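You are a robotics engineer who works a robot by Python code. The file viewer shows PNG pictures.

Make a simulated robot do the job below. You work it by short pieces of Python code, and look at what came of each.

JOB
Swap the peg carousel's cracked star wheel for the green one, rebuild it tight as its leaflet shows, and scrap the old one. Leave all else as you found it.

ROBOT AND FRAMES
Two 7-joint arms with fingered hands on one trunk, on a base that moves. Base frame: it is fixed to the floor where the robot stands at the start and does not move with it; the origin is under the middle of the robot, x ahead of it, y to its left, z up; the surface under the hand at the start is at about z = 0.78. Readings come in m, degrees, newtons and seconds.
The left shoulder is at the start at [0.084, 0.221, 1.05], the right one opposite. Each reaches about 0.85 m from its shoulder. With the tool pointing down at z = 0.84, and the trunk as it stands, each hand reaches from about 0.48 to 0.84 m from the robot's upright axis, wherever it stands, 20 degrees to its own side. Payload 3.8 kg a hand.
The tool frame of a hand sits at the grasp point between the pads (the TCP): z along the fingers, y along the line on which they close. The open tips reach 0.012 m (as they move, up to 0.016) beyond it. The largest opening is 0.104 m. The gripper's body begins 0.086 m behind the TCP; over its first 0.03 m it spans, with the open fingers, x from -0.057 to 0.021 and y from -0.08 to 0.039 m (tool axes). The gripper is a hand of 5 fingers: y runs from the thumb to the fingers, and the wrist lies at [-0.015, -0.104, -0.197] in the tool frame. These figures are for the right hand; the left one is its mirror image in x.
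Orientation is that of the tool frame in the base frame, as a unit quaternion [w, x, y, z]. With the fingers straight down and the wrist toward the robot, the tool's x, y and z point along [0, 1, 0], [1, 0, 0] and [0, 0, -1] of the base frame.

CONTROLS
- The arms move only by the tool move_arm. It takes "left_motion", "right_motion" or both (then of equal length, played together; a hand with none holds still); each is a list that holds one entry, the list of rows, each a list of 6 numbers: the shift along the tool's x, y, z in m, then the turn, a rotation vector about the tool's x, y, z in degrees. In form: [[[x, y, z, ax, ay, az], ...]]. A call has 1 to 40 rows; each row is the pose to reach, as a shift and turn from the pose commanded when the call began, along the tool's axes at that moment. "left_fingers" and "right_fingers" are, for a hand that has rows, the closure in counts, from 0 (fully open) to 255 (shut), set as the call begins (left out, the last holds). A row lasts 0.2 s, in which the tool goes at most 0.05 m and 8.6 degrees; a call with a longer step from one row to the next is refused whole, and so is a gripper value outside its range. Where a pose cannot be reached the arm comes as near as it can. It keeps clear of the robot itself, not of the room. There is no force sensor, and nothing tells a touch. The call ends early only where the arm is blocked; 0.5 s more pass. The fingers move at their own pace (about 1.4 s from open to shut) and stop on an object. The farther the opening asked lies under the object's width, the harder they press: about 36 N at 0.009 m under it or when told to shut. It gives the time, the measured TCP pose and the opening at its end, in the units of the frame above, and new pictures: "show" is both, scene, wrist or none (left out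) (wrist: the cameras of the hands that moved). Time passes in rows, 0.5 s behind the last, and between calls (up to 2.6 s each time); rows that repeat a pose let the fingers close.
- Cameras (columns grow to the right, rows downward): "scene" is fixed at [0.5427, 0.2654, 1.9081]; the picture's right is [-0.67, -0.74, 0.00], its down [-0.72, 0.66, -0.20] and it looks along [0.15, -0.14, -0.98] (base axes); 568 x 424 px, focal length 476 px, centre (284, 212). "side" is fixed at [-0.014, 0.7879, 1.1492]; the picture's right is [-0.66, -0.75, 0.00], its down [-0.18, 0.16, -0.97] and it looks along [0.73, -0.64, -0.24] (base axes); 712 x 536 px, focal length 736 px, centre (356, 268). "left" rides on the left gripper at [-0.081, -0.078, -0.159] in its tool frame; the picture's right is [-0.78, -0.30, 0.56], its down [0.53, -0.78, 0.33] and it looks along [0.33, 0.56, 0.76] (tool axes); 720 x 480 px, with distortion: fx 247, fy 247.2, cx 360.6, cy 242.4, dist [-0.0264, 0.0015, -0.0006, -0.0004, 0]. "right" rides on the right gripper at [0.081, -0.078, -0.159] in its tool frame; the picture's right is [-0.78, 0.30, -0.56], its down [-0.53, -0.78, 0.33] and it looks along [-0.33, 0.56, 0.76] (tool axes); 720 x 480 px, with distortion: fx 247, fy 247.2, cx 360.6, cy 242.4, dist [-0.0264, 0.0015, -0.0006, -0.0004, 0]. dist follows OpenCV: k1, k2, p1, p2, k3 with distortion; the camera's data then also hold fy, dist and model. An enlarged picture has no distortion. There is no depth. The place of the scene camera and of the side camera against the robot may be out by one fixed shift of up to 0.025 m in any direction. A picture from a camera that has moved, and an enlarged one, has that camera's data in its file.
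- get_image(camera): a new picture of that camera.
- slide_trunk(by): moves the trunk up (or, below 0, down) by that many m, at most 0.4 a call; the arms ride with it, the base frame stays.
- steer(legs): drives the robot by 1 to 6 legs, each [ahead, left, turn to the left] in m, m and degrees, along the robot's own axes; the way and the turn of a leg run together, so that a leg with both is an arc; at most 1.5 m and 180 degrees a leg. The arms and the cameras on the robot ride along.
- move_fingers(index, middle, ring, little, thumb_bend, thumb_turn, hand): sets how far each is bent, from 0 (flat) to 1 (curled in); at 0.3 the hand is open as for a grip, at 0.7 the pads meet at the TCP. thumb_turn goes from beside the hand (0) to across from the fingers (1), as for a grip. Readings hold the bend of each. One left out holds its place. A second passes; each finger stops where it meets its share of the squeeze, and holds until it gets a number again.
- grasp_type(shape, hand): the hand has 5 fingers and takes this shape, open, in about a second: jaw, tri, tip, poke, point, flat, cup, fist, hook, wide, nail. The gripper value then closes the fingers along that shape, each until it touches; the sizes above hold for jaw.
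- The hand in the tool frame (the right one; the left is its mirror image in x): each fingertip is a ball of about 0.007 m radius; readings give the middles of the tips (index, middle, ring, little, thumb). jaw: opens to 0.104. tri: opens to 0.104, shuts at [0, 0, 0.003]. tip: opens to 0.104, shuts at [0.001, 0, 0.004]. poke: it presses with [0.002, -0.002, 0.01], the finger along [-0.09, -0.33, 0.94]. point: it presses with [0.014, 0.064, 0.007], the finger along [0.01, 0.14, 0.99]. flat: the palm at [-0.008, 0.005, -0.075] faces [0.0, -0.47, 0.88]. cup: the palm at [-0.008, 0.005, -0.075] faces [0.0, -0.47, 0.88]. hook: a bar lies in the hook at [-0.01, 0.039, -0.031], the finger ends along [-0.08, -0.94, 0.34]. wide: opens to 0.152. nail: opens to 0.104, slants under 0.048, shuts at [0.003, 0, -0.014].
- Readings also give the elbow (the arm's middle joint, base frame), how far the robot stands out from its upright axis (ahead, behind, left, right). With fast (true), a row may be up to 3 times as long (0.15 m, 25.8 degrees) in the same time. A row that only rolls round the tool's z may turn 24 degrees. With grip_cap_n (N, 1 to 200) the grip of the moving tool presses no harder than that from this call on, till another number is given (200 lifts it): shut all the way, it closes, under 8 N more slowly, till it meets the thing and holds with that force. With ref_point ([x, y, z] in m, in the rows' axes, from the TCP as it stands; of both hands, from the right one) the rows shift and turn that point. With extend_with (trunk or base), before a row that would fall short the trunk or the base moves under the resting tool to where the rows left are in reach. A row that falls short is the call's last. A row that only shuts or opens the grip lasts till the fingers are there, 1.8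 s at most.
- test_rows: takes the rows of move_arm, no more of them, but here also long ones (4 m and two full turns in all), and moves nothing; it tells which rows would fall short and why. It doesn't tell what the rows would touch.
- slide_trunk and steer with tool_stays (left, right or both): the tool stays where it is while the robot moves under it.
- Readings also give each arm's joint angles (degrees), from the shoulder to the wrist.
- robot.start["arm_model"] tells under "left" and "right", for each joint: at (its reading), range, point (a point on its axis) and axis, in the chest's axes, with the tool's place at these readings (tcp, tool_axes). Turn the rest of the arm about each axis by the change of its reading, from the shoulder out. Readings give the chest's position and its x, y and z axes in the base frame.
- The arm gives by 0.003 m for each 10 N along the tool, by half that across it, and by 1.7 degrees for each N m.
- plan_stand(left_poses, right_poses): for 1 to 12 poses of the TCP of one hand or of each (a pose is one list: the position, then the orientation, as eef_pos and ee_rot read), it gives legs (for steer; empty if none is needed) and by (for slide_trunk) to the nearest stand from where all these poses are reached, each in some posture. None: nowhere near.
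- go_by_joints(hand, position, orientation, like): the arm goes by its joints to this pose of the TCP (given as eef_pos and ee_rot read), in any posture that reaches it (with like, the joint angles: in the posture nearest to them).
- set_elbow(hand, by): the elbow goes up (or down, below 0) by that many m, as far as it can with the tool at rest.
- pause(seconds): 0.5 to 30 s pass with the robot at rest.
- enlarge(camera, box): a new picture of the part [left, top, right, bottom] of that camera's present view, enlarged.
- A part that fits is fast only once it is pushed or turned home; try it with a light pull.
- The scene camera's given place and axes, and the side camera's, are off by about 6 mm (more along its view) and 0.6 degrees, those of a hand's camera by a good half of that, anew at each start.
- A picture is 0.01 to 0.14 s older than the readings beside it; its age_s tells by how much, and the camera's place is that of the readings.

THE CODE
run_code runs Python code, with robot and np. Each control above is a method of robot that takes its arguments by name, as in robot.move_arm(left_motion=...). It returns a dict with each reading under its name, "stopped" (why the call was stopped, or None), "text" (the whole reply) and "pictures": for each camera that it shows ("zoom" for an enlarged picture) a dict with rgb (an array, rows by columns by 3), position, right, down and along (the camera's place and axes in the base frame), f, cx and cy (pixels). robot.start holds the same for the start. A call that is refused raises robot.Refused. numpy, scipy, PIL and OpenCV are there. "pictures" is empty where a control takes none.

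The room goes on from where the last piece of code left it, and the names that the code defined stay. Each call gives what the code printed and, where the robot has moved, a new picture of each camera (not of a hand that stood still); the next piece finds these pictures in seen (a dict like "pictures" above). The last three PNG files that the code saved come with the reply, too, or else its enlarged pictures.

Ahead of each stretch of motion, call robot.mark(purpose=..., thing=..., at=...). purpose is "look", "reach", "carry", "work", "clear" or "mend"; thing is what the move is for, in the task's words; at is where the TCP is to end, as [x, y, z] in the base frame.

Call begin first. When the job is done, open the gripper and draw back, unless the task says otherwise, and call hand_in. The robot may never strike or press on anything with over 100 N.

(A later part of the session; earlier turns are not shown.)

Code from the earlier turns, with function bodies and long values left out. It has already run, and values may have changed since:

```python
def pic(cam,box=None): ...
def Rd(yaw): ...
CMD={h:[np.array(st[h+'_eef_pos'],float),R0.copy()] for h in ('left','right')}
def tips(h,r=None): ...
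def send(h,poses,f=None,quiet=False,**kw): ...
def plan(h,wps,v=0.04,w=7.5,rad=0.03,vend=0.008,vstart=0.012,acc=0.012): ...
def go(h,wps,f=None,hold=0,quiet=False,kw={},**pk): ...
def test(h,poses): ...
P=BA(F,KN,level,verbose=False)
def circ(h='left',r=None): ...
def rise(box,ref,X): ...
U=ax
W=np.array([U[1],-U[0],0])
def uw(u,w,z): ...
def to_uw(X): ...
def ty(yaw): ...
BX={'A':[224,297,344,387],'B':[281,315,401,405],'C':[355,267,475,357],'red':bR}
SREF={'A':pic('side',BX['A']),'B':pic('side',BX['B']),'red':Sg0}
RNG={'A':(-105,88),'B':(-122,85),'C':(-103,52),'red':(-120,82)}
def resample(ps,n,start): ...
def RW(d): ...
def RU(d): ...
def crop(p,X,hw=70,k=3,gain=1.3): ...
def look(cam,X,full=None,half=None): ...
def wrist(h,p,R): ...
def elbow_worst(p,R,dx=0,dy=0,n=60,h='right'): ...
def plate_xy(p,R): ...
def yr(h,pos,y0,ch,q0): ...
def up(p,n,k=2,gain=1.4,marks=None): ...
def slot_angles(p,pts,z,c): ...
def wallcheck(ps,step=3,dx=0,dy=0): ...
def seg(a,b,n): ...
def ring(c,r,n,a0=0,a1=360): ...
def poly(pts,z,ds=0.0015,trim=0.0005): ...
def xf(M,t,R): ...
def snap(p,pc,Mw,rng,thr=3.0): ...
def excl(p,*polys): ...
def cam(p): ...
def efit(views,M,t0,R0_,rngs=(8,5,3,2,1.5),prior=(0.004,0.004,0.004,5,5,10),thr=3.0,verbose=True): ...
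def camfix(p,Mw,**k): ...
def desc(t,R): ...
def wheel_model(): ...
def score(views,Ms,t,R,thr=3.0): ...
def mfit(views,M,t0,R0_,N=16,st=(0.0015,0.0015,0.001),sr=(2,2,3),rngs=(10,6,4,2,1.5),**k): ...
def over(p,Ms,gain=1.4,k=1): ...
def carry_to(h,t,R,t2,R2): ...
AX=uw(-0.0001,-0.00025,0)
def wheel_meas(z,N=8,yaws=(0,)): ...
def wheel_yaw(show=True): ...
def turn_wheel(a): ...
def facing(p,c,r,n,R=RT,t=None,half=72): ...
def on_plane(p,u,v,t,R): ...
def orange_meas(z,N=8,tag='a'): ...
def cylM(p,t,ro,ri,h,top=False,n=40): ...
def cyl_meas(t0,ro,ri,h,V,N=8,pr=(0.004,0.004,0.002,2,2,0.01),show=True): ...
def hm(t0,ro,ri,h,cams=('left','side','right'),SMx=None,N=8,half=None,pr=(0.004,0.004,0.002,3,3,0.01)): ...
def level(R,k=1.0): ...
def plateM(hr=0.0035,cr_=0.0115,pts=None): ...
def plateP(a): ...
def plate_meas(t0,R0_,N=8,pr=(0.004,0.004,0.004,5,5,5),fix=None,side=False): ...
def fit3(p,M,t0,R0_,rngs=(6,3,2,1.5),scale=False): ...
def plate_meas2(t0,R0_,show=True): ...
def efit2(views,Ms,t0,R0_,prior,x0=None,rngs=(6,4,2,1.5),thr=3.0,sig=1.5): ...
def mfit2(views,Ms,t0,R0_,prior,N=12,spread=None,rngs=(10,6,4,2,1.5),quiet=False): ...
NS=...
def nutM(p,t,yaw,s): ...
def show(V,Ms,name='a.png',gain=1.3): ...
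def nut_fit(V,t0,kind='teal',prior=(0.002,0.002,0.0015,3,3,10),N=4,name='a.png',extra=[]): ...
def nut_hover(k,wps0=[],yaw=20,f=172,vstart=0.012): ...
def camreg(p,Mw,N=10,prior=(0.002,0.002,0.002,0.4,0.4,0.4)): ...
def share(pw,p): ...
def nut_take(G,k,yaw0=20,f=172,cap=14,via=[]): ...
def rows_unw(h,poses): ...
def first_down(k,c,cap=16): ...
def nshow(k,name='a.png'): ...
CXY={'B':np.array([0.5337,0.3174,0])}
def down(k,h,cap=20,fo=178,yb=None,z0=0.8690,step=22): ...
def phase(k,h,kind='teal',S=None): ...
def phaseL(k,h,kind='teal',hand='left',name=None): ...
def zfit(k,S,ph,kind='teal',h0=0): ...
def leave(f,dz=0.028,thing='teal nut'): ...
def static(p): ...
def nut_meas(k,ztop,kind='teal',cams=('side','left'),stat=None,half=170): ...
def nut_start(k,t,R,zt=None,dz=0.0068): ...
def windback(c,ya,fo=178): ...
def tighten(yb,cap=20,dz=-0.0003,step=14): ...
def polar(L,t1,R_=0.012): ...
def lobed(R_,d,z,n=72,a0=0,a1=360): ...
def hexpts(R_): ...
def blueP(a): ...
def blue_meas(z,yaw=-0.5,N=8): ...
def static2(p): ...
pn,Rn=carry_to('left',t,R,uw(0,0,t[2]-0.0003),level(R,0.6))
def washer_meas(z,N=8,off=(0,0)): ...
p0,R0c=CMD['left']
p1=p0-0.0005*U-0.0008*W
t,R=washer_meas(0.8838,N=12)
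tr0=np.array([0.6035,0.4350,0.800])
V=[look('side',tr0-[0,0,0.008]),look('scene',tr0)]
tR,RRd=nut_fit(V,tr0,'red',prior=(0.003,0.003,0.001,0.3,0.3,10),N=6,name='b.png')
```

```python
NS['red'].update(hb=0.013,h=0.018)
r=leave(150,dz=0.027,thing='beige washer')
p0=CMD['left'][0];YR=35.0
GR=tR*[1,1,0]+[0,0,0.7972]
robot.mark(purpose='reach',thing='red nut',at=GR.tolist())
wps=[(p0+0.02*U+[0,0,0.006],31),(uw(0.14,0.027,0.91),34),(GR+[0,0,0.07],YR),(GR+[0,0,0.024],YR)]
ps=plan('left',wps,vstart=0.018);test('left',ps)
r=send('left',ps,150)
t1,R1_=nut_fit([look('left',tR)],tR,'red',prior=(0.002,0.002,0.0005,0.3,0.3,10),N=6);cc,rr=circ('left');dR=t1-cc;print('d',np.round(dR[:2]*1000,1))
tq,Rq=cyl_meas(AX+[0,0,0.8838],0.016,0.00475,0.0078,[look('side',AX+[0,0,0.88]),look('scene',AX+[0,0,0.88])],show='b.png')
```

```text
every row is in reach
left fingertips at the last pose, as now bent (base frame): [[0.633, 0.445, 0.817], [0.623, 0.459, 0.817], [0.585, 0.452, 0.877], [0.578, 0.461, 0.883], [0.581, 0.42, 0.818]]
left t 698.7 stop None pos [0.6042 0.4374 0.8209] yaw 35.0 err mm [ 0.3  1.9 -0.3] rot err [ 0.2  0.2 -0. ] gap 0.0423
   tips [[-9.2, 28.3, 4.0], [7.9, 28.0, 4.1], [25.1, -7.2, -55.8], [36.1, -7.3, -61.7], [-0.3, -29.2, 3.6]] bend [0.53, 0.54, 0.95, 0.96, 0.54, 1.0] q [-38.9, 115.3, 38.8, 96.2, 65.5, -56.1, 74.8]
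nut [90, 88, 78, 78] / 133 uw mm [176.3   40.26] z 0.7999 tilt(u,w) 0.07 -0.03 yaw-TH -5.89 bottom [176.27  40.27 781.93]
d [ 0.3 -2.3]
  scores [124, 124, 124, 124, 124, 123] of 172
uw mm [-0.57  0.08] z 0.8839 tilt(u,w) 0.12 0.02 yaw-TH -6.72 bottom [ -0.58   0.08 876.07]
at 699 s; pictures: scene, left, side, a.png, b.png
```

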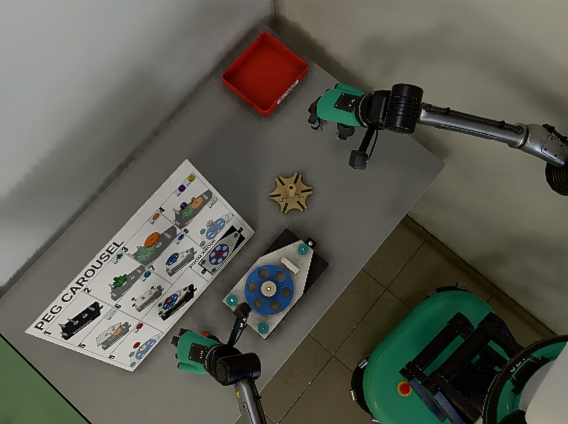

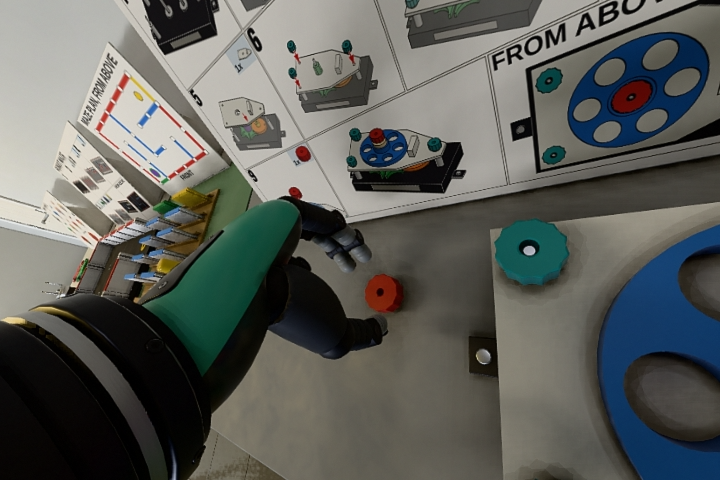

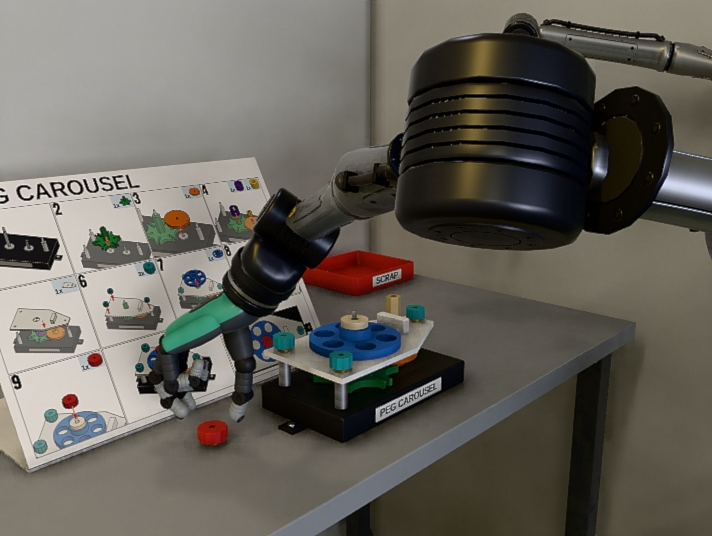

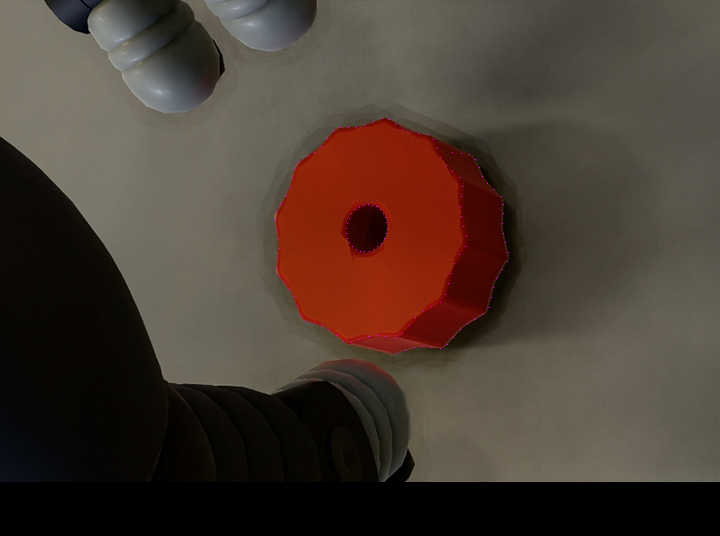

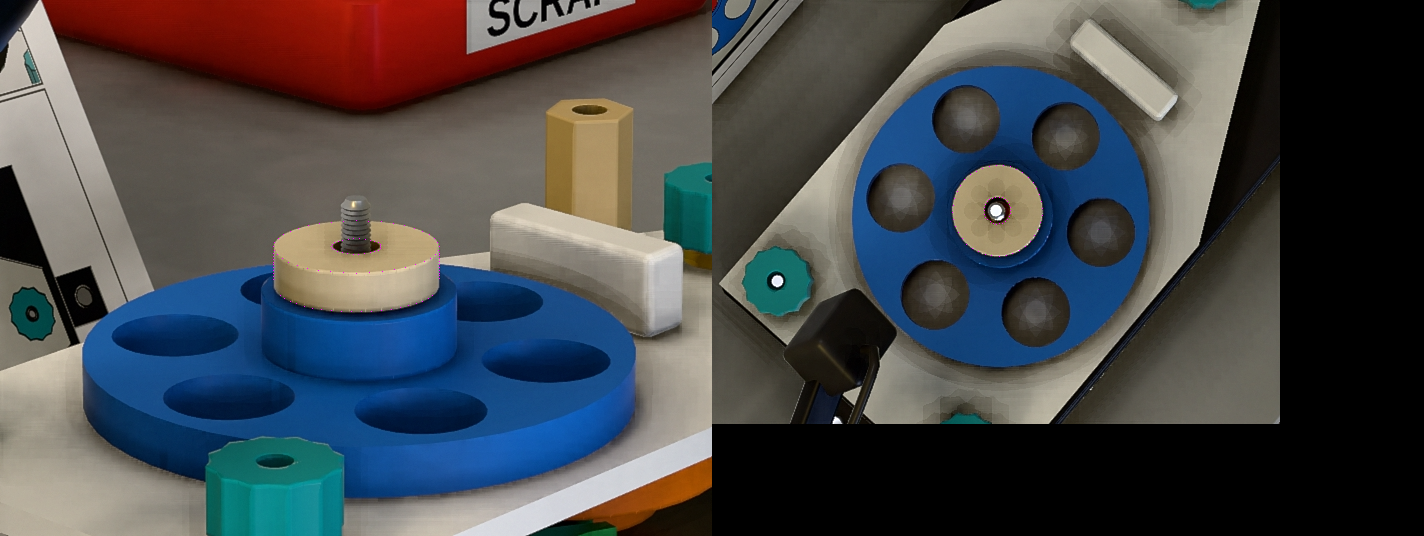

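```python
GR=GR+np.append(dR[:2]*0.7,0)
go('left',[(GR+[0,0,0.010],YR),(GR,YR)],f=150,v=0.012,quiet=True)
send('left',[(GR,Rd(YR))],255,grip_cap_n=14)
c=AX+[0.0005,-0.0003,0];ya=80
robot.mark(purpose='carry',thing='red nut',at=[float(c[0]),float(c[1]),0.904])
wps=[(GR*[1,1,0]-0.004*U+[0,0,0.928],45),(c+[0,0,0.933],ya),(c+[0,0,0.9142],ya,0.012)]
ps=plan('left',wps,rad=0.028,vend=0.006);rt=robot.test_rows(left_motion=[rows_unw('left',ps)]);print(rt['text'].split('\n')[0])
if rt['text'].startswith('every row'):
    r=send('left',ps)
    t,R=nut_meas('red',0.9162,'red',stat=static2)
```

```text
left t 701.2 stop None pos [0.6043 0.4353 0.7979] yaw 35.0 err mm [0.1 1.4 0.7] rot err [ 0.2  0.  -0. ] gap 0.0247
   tips [[-8.9, 19.1, 3.8], [8.9, 18.9, 4.0], [24.6, -6.5, -61.1], [36.2, -7.5, -66.3], [1.3, -19.6, 3.7]] bend [0.6, 0.61, 0.99, 1.0, 0.6, 1.0] q [-41.6, 116.3, 37.9, 95.8, 63.4, -53.5, 77.9]
every row is in reach
left t 704.0 stop None pos [0.5859 0.2554 0.9136] yaw 80.0 err mm [-0.3  1.4 -0.6] rot err [ 0.3 -0.   0. ] gap 0.0241
   tips [[-8.9, 19.1, 3.8], [8.9, 18.9, 4.0], [25.0, -5.4, -64.9], [37.1, -4.7, -70.0], [1.3, -19.6, 3.7]] bend [0.6, 0.61, 1.0, 1.0, 0.6, 1.0] q [-43.3, 146.7, 56.0, 90.4, 87.1, -99.0, 127.0]
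  scores [453, 453, 453, 453, 453, 453] of 718
  cam left [ 1.31 -2.08  0.54] [0.04 0.13 0.17]
nut [175, 172, 143, 124] / 279 uw mm [2.48 0.67] z 0.9163 tilt(u,w) 0.47 1.52 yaw-TH 5.00 bottom [  2.33   0.19 898.27]
  bottom - stud (u,w) mm [2.33 0.19]
at 704 s; pictures: scene, left, side, b.png, a.png
```

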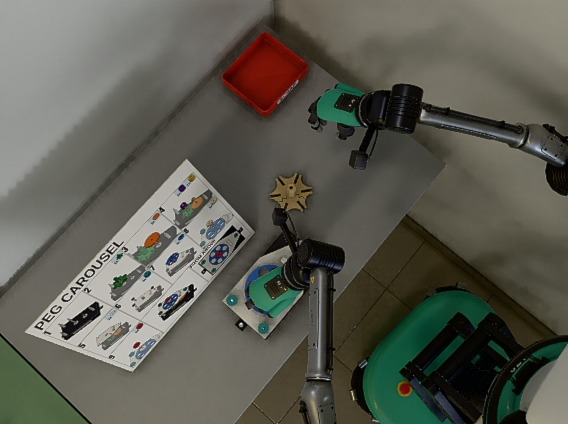

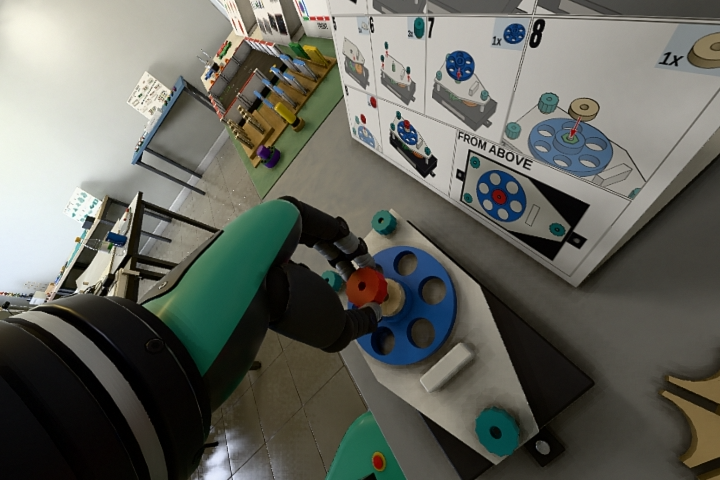

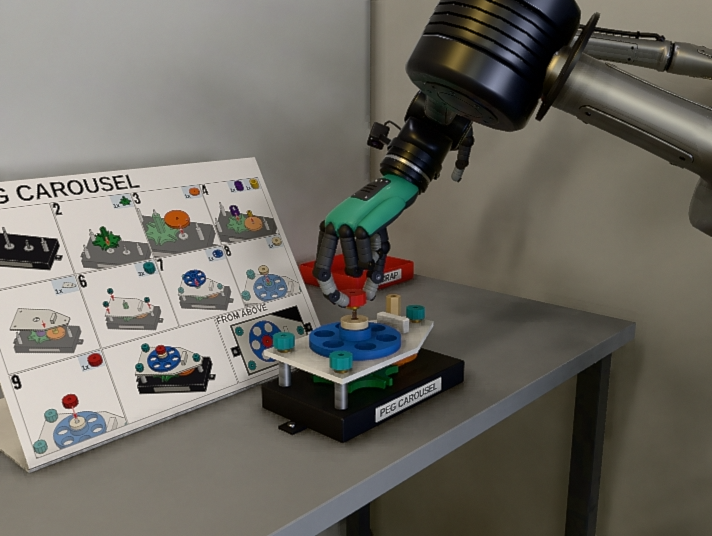

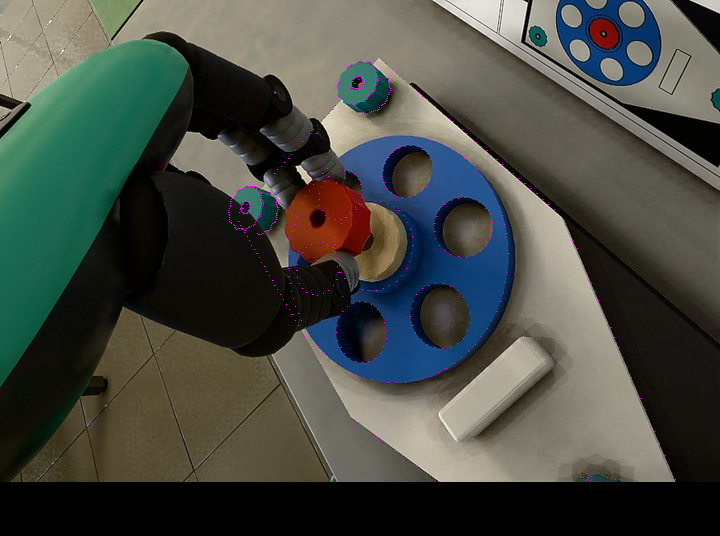

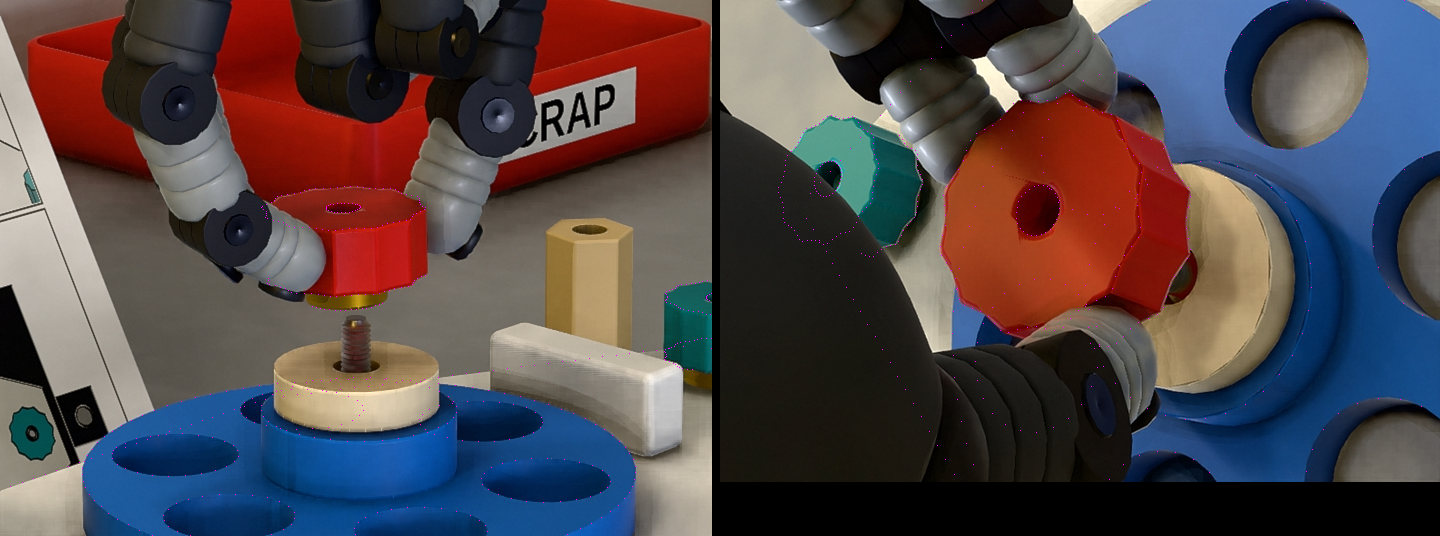

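```python
r=nut_start('red',t,R,dz=0.0074)
t,R=nut_meas('red',t[2]-0.0074,'red',stat=static2)
```

```text
left t 705.1 stop None pos [0.5866 0.252  0.9057] yaw 80.0 err mm [ 0.8  0.5 -1.1] rot err [0.2 0.2 0. ] gap 0.0241
   tips [[-8.9, 19.1, 3.8], [8.9, 18.9, 4.0], [25.0, -5.4, -64.9], [37.1, -4.7, -70.0], [1.3, -19.6, 3.7]] bend [0.6, 0.61, 1.0, 1.0, 0.6, 1.0] q [-43.8, 147.1, 55.6, 91.0, 86.6, -98.3, 128.5]
  scores [445, 445, 445, 445, 445, 445] of 707
  cam left [ 2.74 -0.76 -0.07] [-0.05  0.05  0.08]
nut [177, 177, 174, 174] / 282 uw mm [-0.44  0.5 ] z 0.9090 tilt(u,w) 0.33 1.17 yaw-TH 4.90 bottom [ -0.55   0.14 891.01]
  bottom - stud (u,w) mm [-0.55  0.14]
at 705 s; pictures: scene, left, side, b.png, a.png
```

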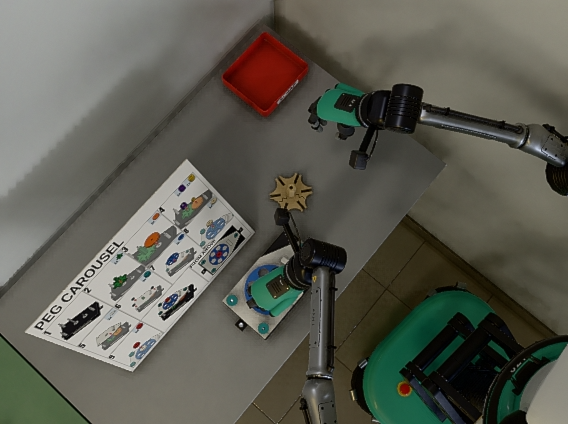

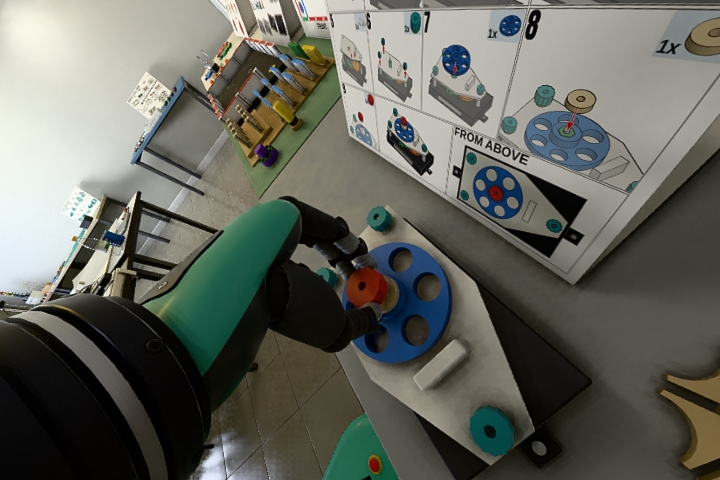

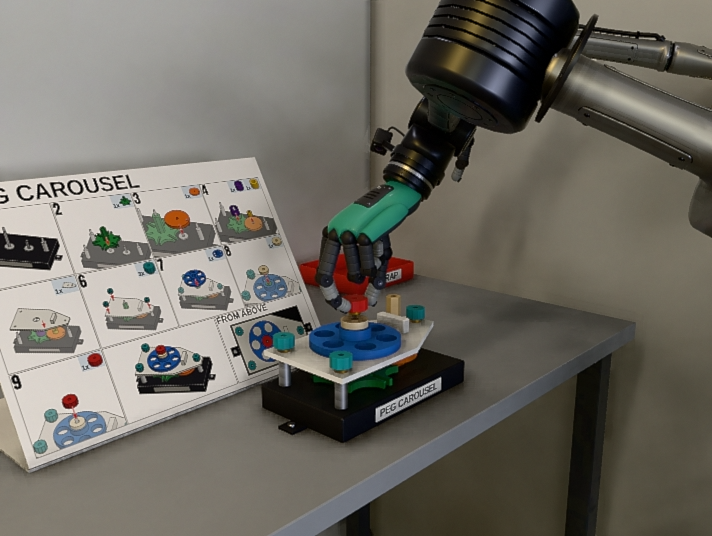

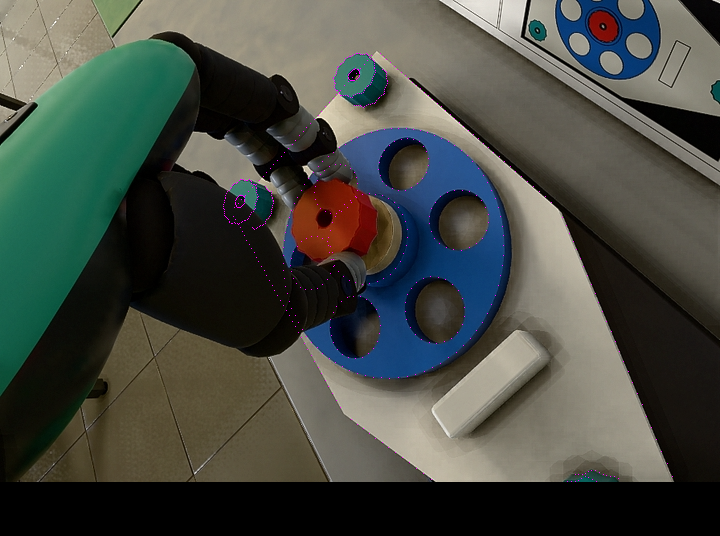

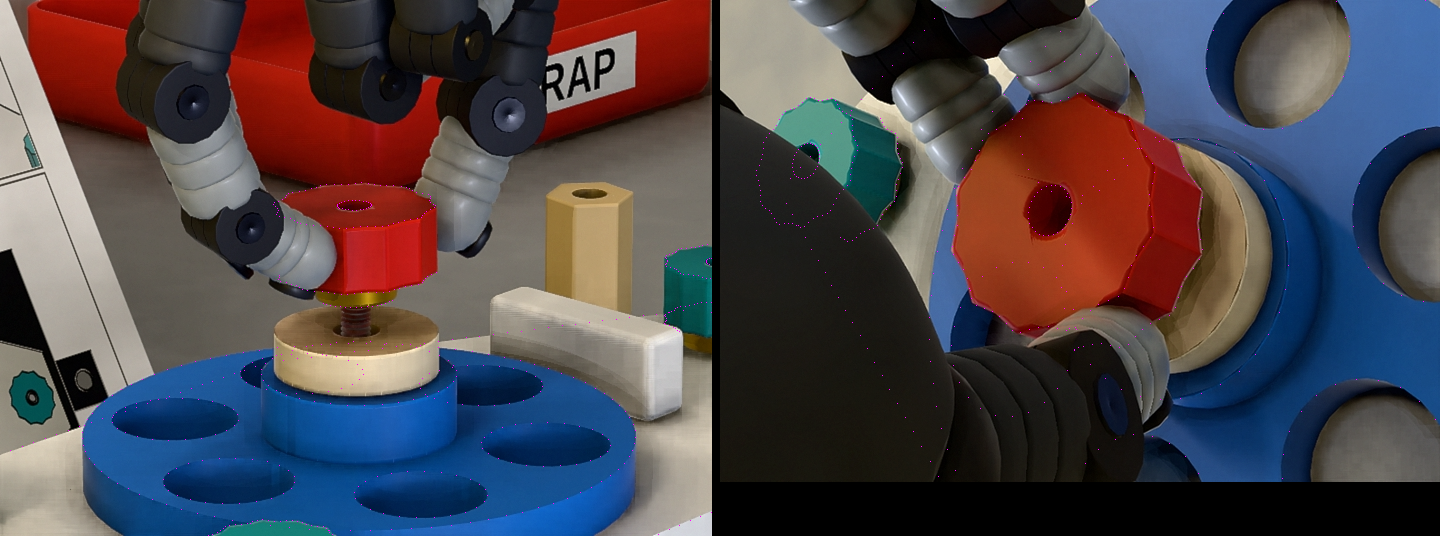

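```python
print(SREF.keys())
if 'red' not in SREF:
    for n,v in list(globals().items()):
        if isinstance(v,dict) and v.get('cam')=='side' and 'rgb' in v: print(n,v['f'],v['cx'],v['cy'])
    q=pic('side',BX['red']);print('box',q['f'],q['cx'],q['cy'])
p0,R0c=CMD['left'];p1=p0+0.0005*U
r=send('left',[(p1+[0,0,-0.001],R0c),(p1+[0,0,-0.0028],R0c)])
t,R=nut_meas('red',0.9063,'red',stat=static2)
```

```text
dict_keys(['A', 'B', 'red', 'C'])
left t 705.8 stop None pos [0.5867 0.2519 0.9038] yaw 80.0 err mm [ 0.9 -0.1 -0.2] rot err [0.4 0.2 0. ] gap 0.0239
   tips [[-8.9, 19.1, 3.8], [8.9, 18.9, 4.0], [25.0, -5.4, -64.9], [37.1, -4.7, -70.0], [1.3, -19.6, 3.7]] bend [0.61, 0.61, 1.0, 1.0, 0.61, 1.0] q [-43.9, 147.0, 55.4, 91.2, 86.4, -98.1, 128.7]
  scores [430, 430, 430, 430, 429, 429] of 704
  cam left [ 1.12 -1.81 -0.84] [-0.04  0.08  0.08]
nut [172, 172, 170, 163] / 282 uw mm [ 0.09 -0.33] z 0.9065 tilt(u,w) -0.33 0.03 yaw-TH 4.68 bottom [  0.2   -0.34 888.49]
  bottom - stud (u,w) mm [ 0.2  -0.34]
at 706 s; pictures: scene, side, b.png, a.png
```

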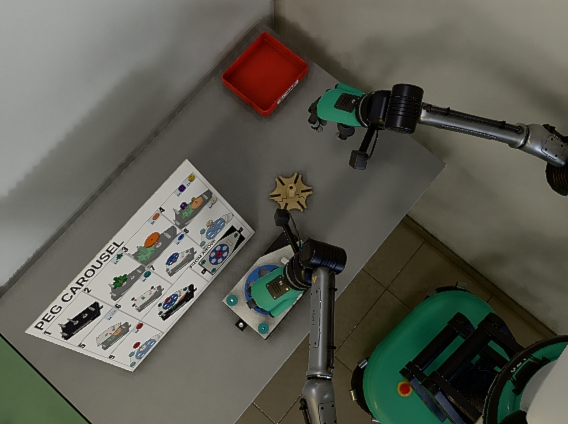

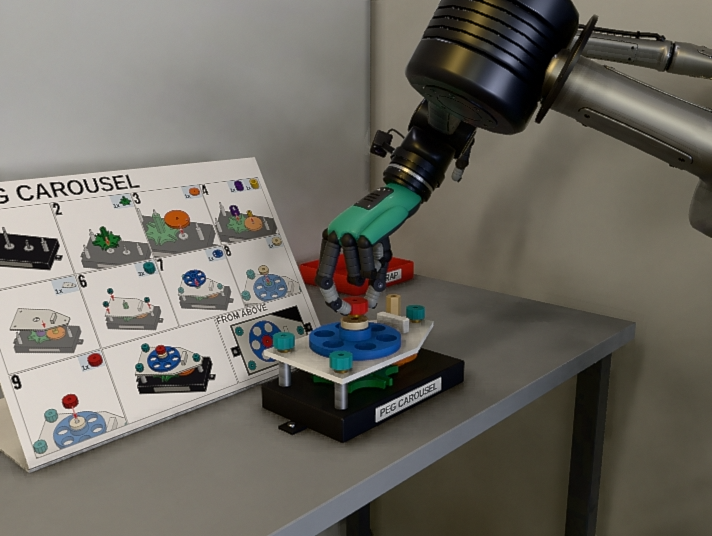

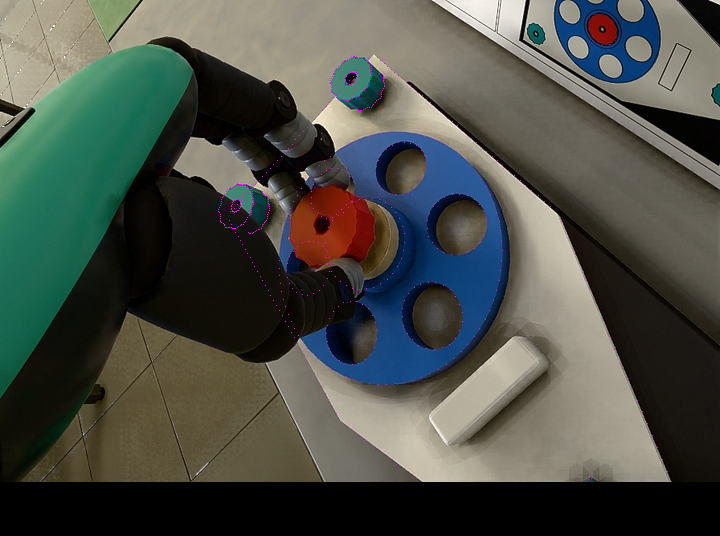

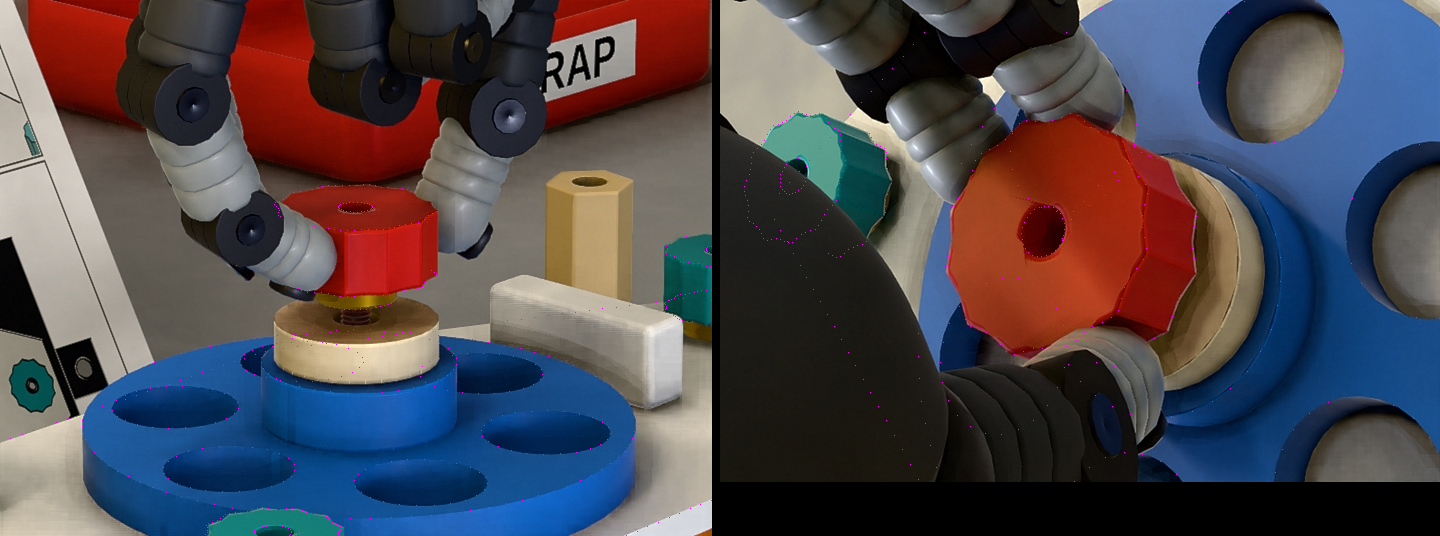

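```python
h0=nshow('red')[0]
CXY['red']=np.array([0.5860,0.2535,0])
robot.mark(purpose='work',thing='red nut',at=[0.586,0.2535,0.9003])
r=first_down('red',np.array([0.5859,0.2531,CMD['left'][0][2]-0.0009]))
x=nshow('red');h=x[0]
```

```text
rise (np.float64(4.02), np.float64(-0.1), 0.89)
left t 708.5 stop None pos [0.5868 0.2541 0.9032] yaw -120.1 err mm [0.9 1.  0.1] rot err [-0.1 -0.3 -0.1] gap 0.0223
   tips [[-9.2, 17.7, 4.3], [9.0, 17.3, 3.5], [24.2, -3.7, -66.5], [37.0, -5.1, -71.4], [1.3, -19.6, 3.7]] bend [0.61, 0.62, 1.0, 1.0, 0.62, 1.0] q [-61.9, 141.9, 72.0, 53.3, 139.8, -98.7, -104.5]
rise (np.float64(3.44), np.float64(-0.1), 0.96)
at 709 s; pictures: scene, left, side, a.png
```

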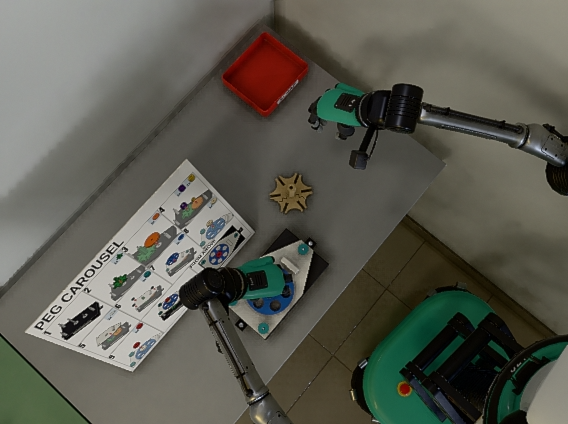

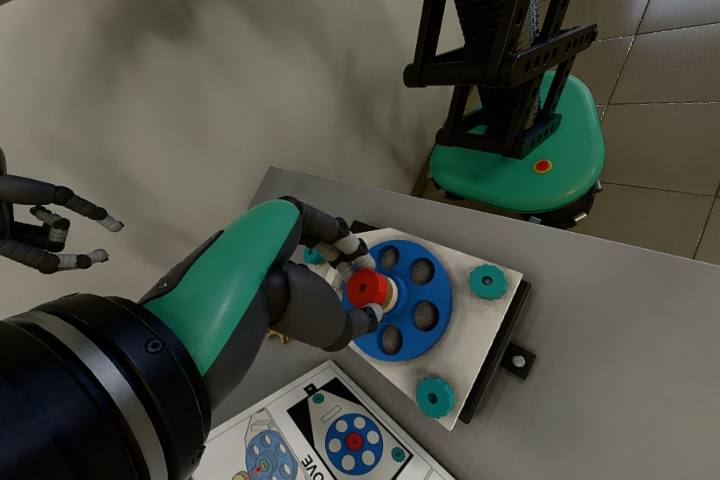

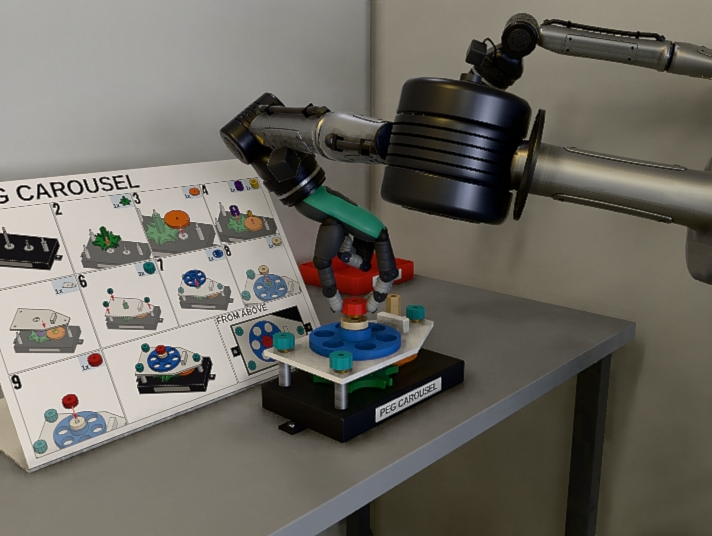

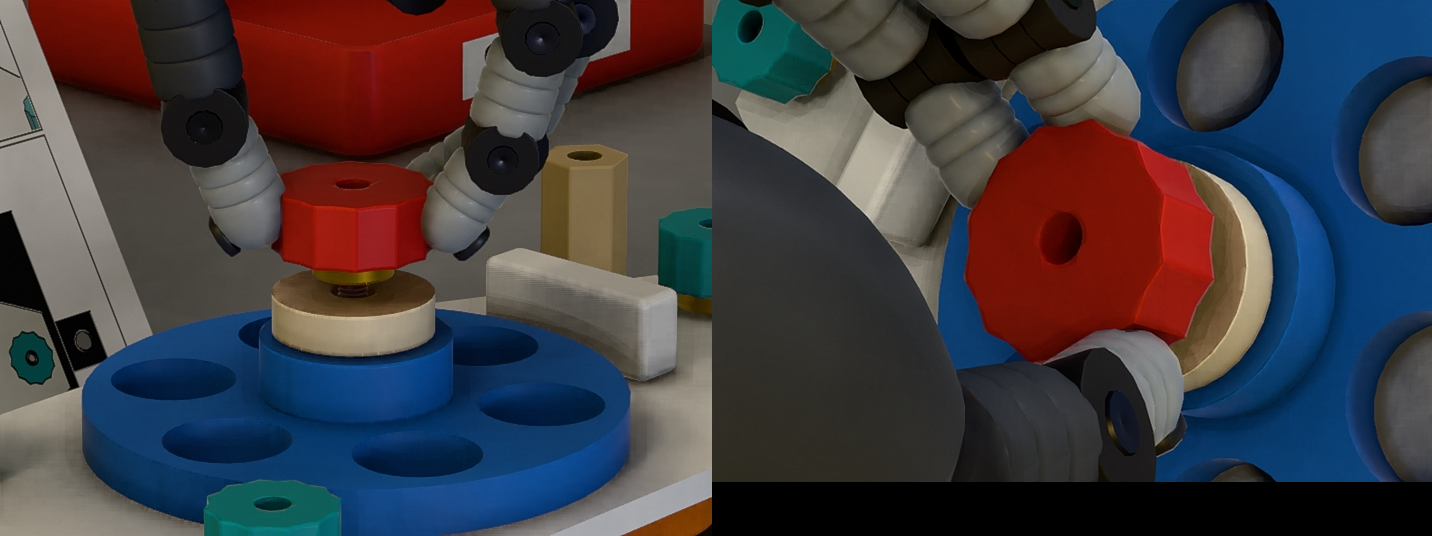

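```python
RNG['red']=(-120,81)
for i in range(6):
    r,x=down('red',h,z0=0.9004,fo=160)
    if r['stopped'] or not (0.4<h-x[0]<0.72): print('check',h,x[0]);h=x[0];break
    h=x[0]
print(phaseL('red',h,'red'))
```

```text
left t 715.6 stop None pos [0.5864 0.2539 0.9021] yaw -119.9 err mm [ 0.4  0.4 -1.1] rot err [-0.2  0.2  0.1] gap 0.0216
   tips [[-8.9, 18.1, 5.1], [9.8, 17.6, 3.7], [24.4, -3.5, -64.6], [36.8, -6.0, -69.2], [0.3, -19.0, 2.8]] bend [0.61, 0.62, 1.0, 1.0, 0.6, 1.0] q [-61.6, 141.7, 72.3, 53.4, 139.8, -99.1, -104.1]
rise (np.float64(2.88), np.float64(0.1), 0.93)
left t 722.6 stop None pos [0.5873 0.253  0.9017] yaw -120.0 err mm [ 1.3 -0.5 -1. ] rot err [-0.2  0.1 -0. ] gap 0.0215
   tips [[-9.2, 17.9, 3.9], [9.4, 17.1, 2.9], [24.1, -4.2, -65.8], [36.6, -5.9, -70.4], [-0.6, -20.6, 3.5]] bend [0.62, 0.62, 1.0, 1.0, 0.6, 1.0] q [-62.6, 141.8, 73.4, 53.0, 139.1, -99.1, -104.0]
rise (np.float64(2.35), np.float64(0.2), 0.89)
left t 730.0 stop None pos [0.5871 0.2541 0.9022] yaw -119.9 err mm [1.1 0.6 0.1] rot err [ 0.1 -0.3  0.1] gap 0.0209
   tips [[-9.1, 18.1, 4.0], [9.7, 17.5, 3.8], [24.8, -4.8, -65.0], [37.1, -5.4, -69.4], [0.8, -19.9, 1.8]] bend [0.61, 0.62, 1.0, 1.0, 0.62, 1.0] q [-63.0, 141.7, 73.8, 53.1, 138.4, -99.1, -104.1]
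rise (np.float64(1.79), np.float64(0.0), 0.95)
left t 737.1 stop None pos [0.5875 0.2548 0.9015] yaw -120.0 err mm [ 1.5  1.3 -0.1] rot err [ 0.   0.1 -0. ] gap 0.0212
   tips [[-9.4, 17.0, 4.2], [8.8, 18.1, 4.7], [25.7, -3.9, -65.6], [36.5, -4.8, -69.4], [0.9, -19.9, 1.6]] bend [0.62, 0.62, 1.0, 1.0, 0.59, 1.0] q [-62.9, 141.8, 73.6, 53.1, 138.6, -99.2, -104.1]
rise (np.float64(1.24), np.float64(0.2), 0.94)
left t 744.1 stop None pos [0.5875 0.2542 0.9002] yaw -120.3 err mm [ 1.5  0.7 -0.8] rot err [-0.2  0.1 -0.3] gap 0.0213
   tips [[-9.2, 18.3, 3.9], [8.9, 18.2, 3.9], [25.9, -5.3, -65.2], [36.6, -6.5, -70.7], [0.0, -19.7, 2.9]] bend [0.61, 0.62, 1.0, 1.0, 0.61, 1.0] q [-61.7, 141.9, 72.2, 53.1, 139.8, -99.1, -104.5]
rise (np.float64(0.67), np.float64(0.3), 0.9)
left t 751.6 stop None pos [0.5874 0.2543 0.8991] yaw -120.1 err mm [ 1.4  0.8 -1.4] rot err [-0.3 -0.1 -0.1] gap 0.0207
   tips [[-9.3, 18.5, 5.0], [9.2, 18.0, 4.2], [25.4, -4.5, -65.1], [37.1, -6.2, -71.5], [-0.3, -20.5, 2.7]] bend [0.61, 0.62, 1.0, 1.0, 0.61, 1.0] q [-61.5, 141.6, 72.0, 53.5, 139.9, -98.8, -104.5]
rise (np.float64(0.11), np.float64(-0.1), 0.89)
(np.float64(23.8), [(75, 23.8), (75, 23.7), (75, 23.7), (74, 23.8)])
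at 752 s; pictures: scene, left, side, a.png
```

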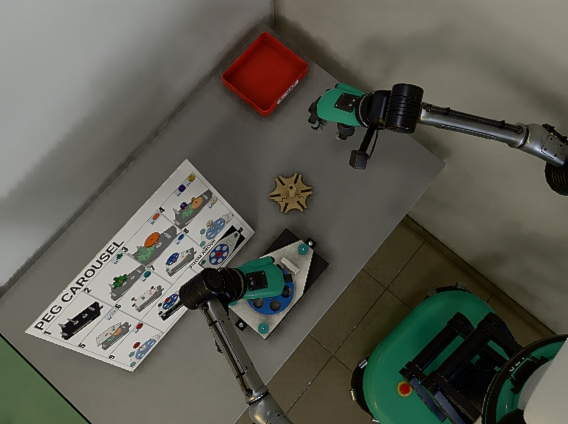

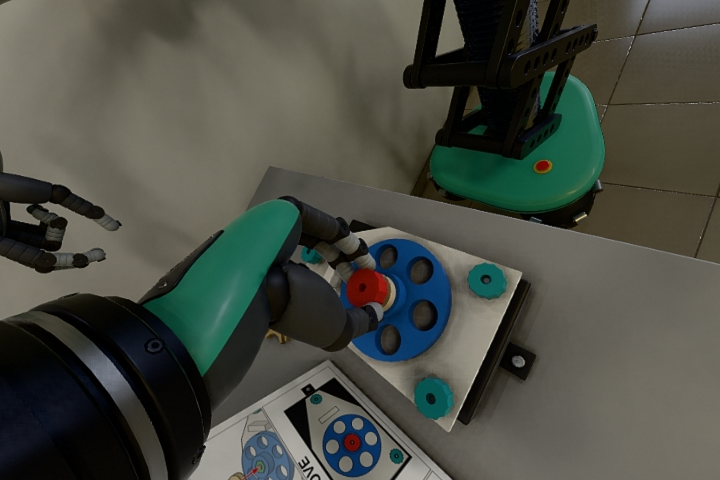

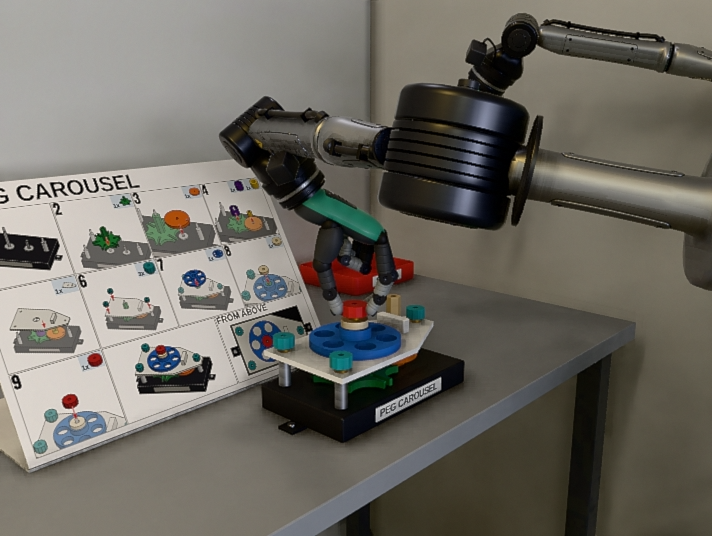

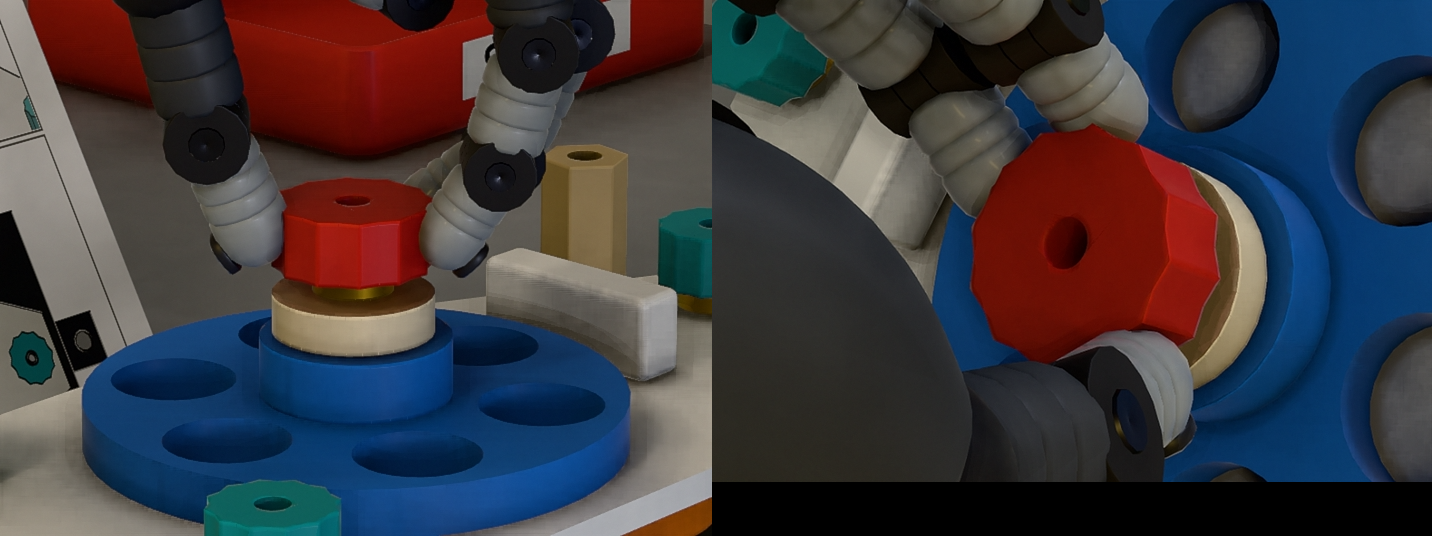

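```python
r=windback(CXY['red']+[0,0,0.9004],81,fo=160)
print('free',phaseL('red',0.1,'red'),rise(BX['red'],SREF['red'],P['red'])[:3])
r=tighten(-52)
print('held',phaseL('red',-0.2,'red'));x=nshow('red')
```

```text
free (np.float64(23.5), [(92, 23.5), (90, 23.5), (89, 23.6), (65, 20.8)]) (np.float64(0.12), np.float64(-0.1), 0.88)
left t 758.7 stop None pos [0.5968 0.2584 0.9015] yaw -51.4 err mm [10.8  4.9  1.4] rot err [ 0.3 -1.3  0.6] gap 0.0111
   tips [[-8.4, 16.8, 4.9], [8.6, 5.5, 0.8], [25.1, -4.3, -66.2], [37.6, -4.9, -70.3], [8.7, -6.7, -0.9]] bend [0.61, 0.71, 1.0, 1.0, 0.65, 1.0] q [-46.8, 117.7, 62.2, 93.1, 119.5, -52.6, -30.7]
held (np.float64(9.7), [(84, 9.7), (84, 9.7), (83, 9.6), (80, 9.6)])
rise (np.float64(-0.02), np.float64(0.4), 0.75)
at 759 s; pictures: scene, left, side, a.png
```

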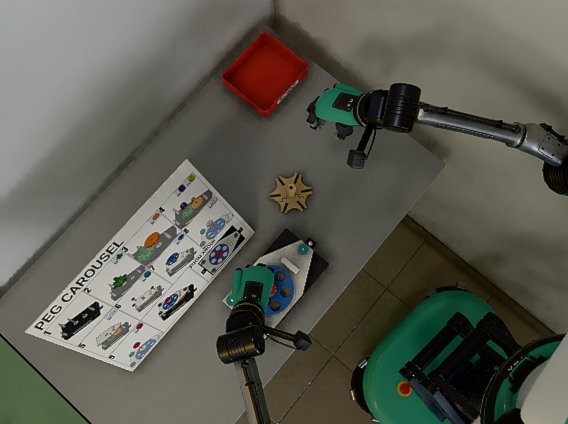

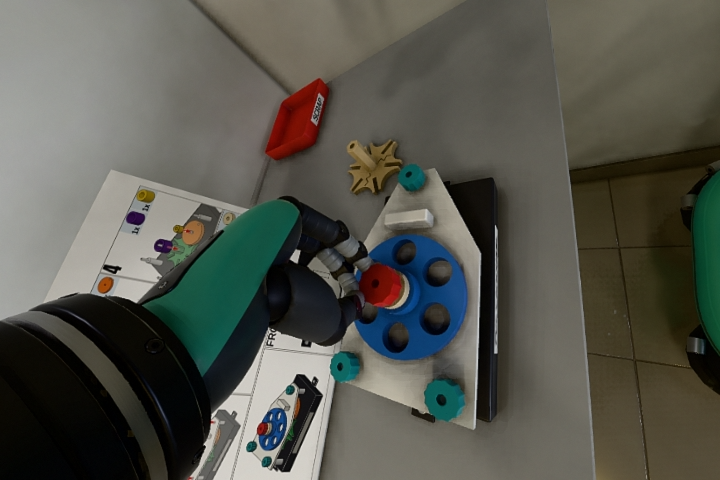

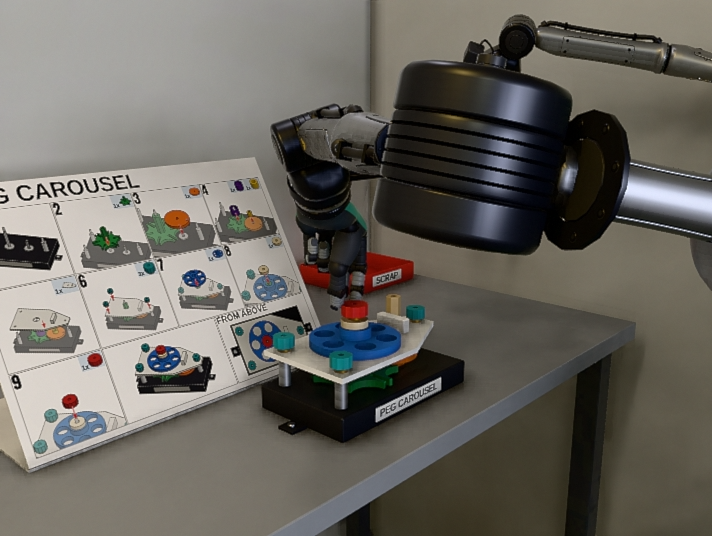

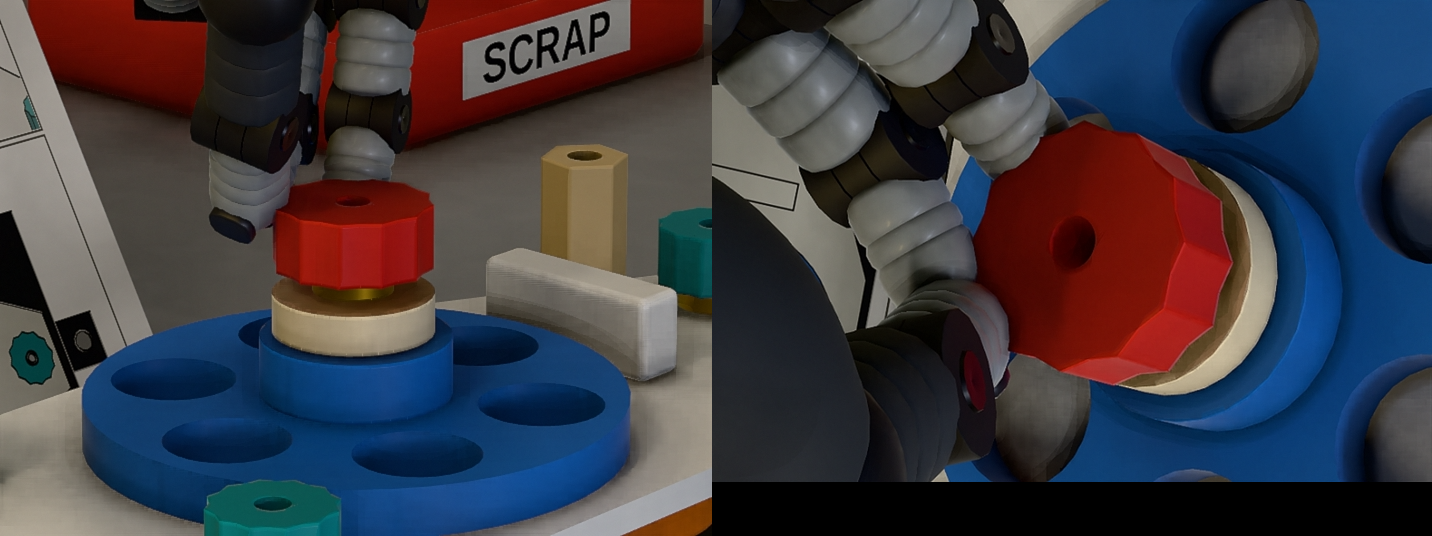

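```python
import inspect
T=tips('left');print(np.round((T-P['red'])*1000,1));print(P['red'])
a=look('left',P['red'],half=70);b=look('side',P['red'],half=70);c=look('scene',P['red'],half=47)
from PIL import Image
Image.fromarray(a['rgb']).save('a.png');Image.fromarray(b['rgb']).save('b.png');Image.fromarray(c['rgb']).save('c.png')
```

```text
[[ 14.9 -14.4  -5.9]
 [ 21.1   5.   -1.6]
 [ 26.3  22.6  65.7]
 [ 35.5  30.8  70. ]
 [ 13.5  14.6  -0. ]]
[0.5859 0.2545 0.9025]
at 759 s; pictures: a.png, b.png, c.png
```

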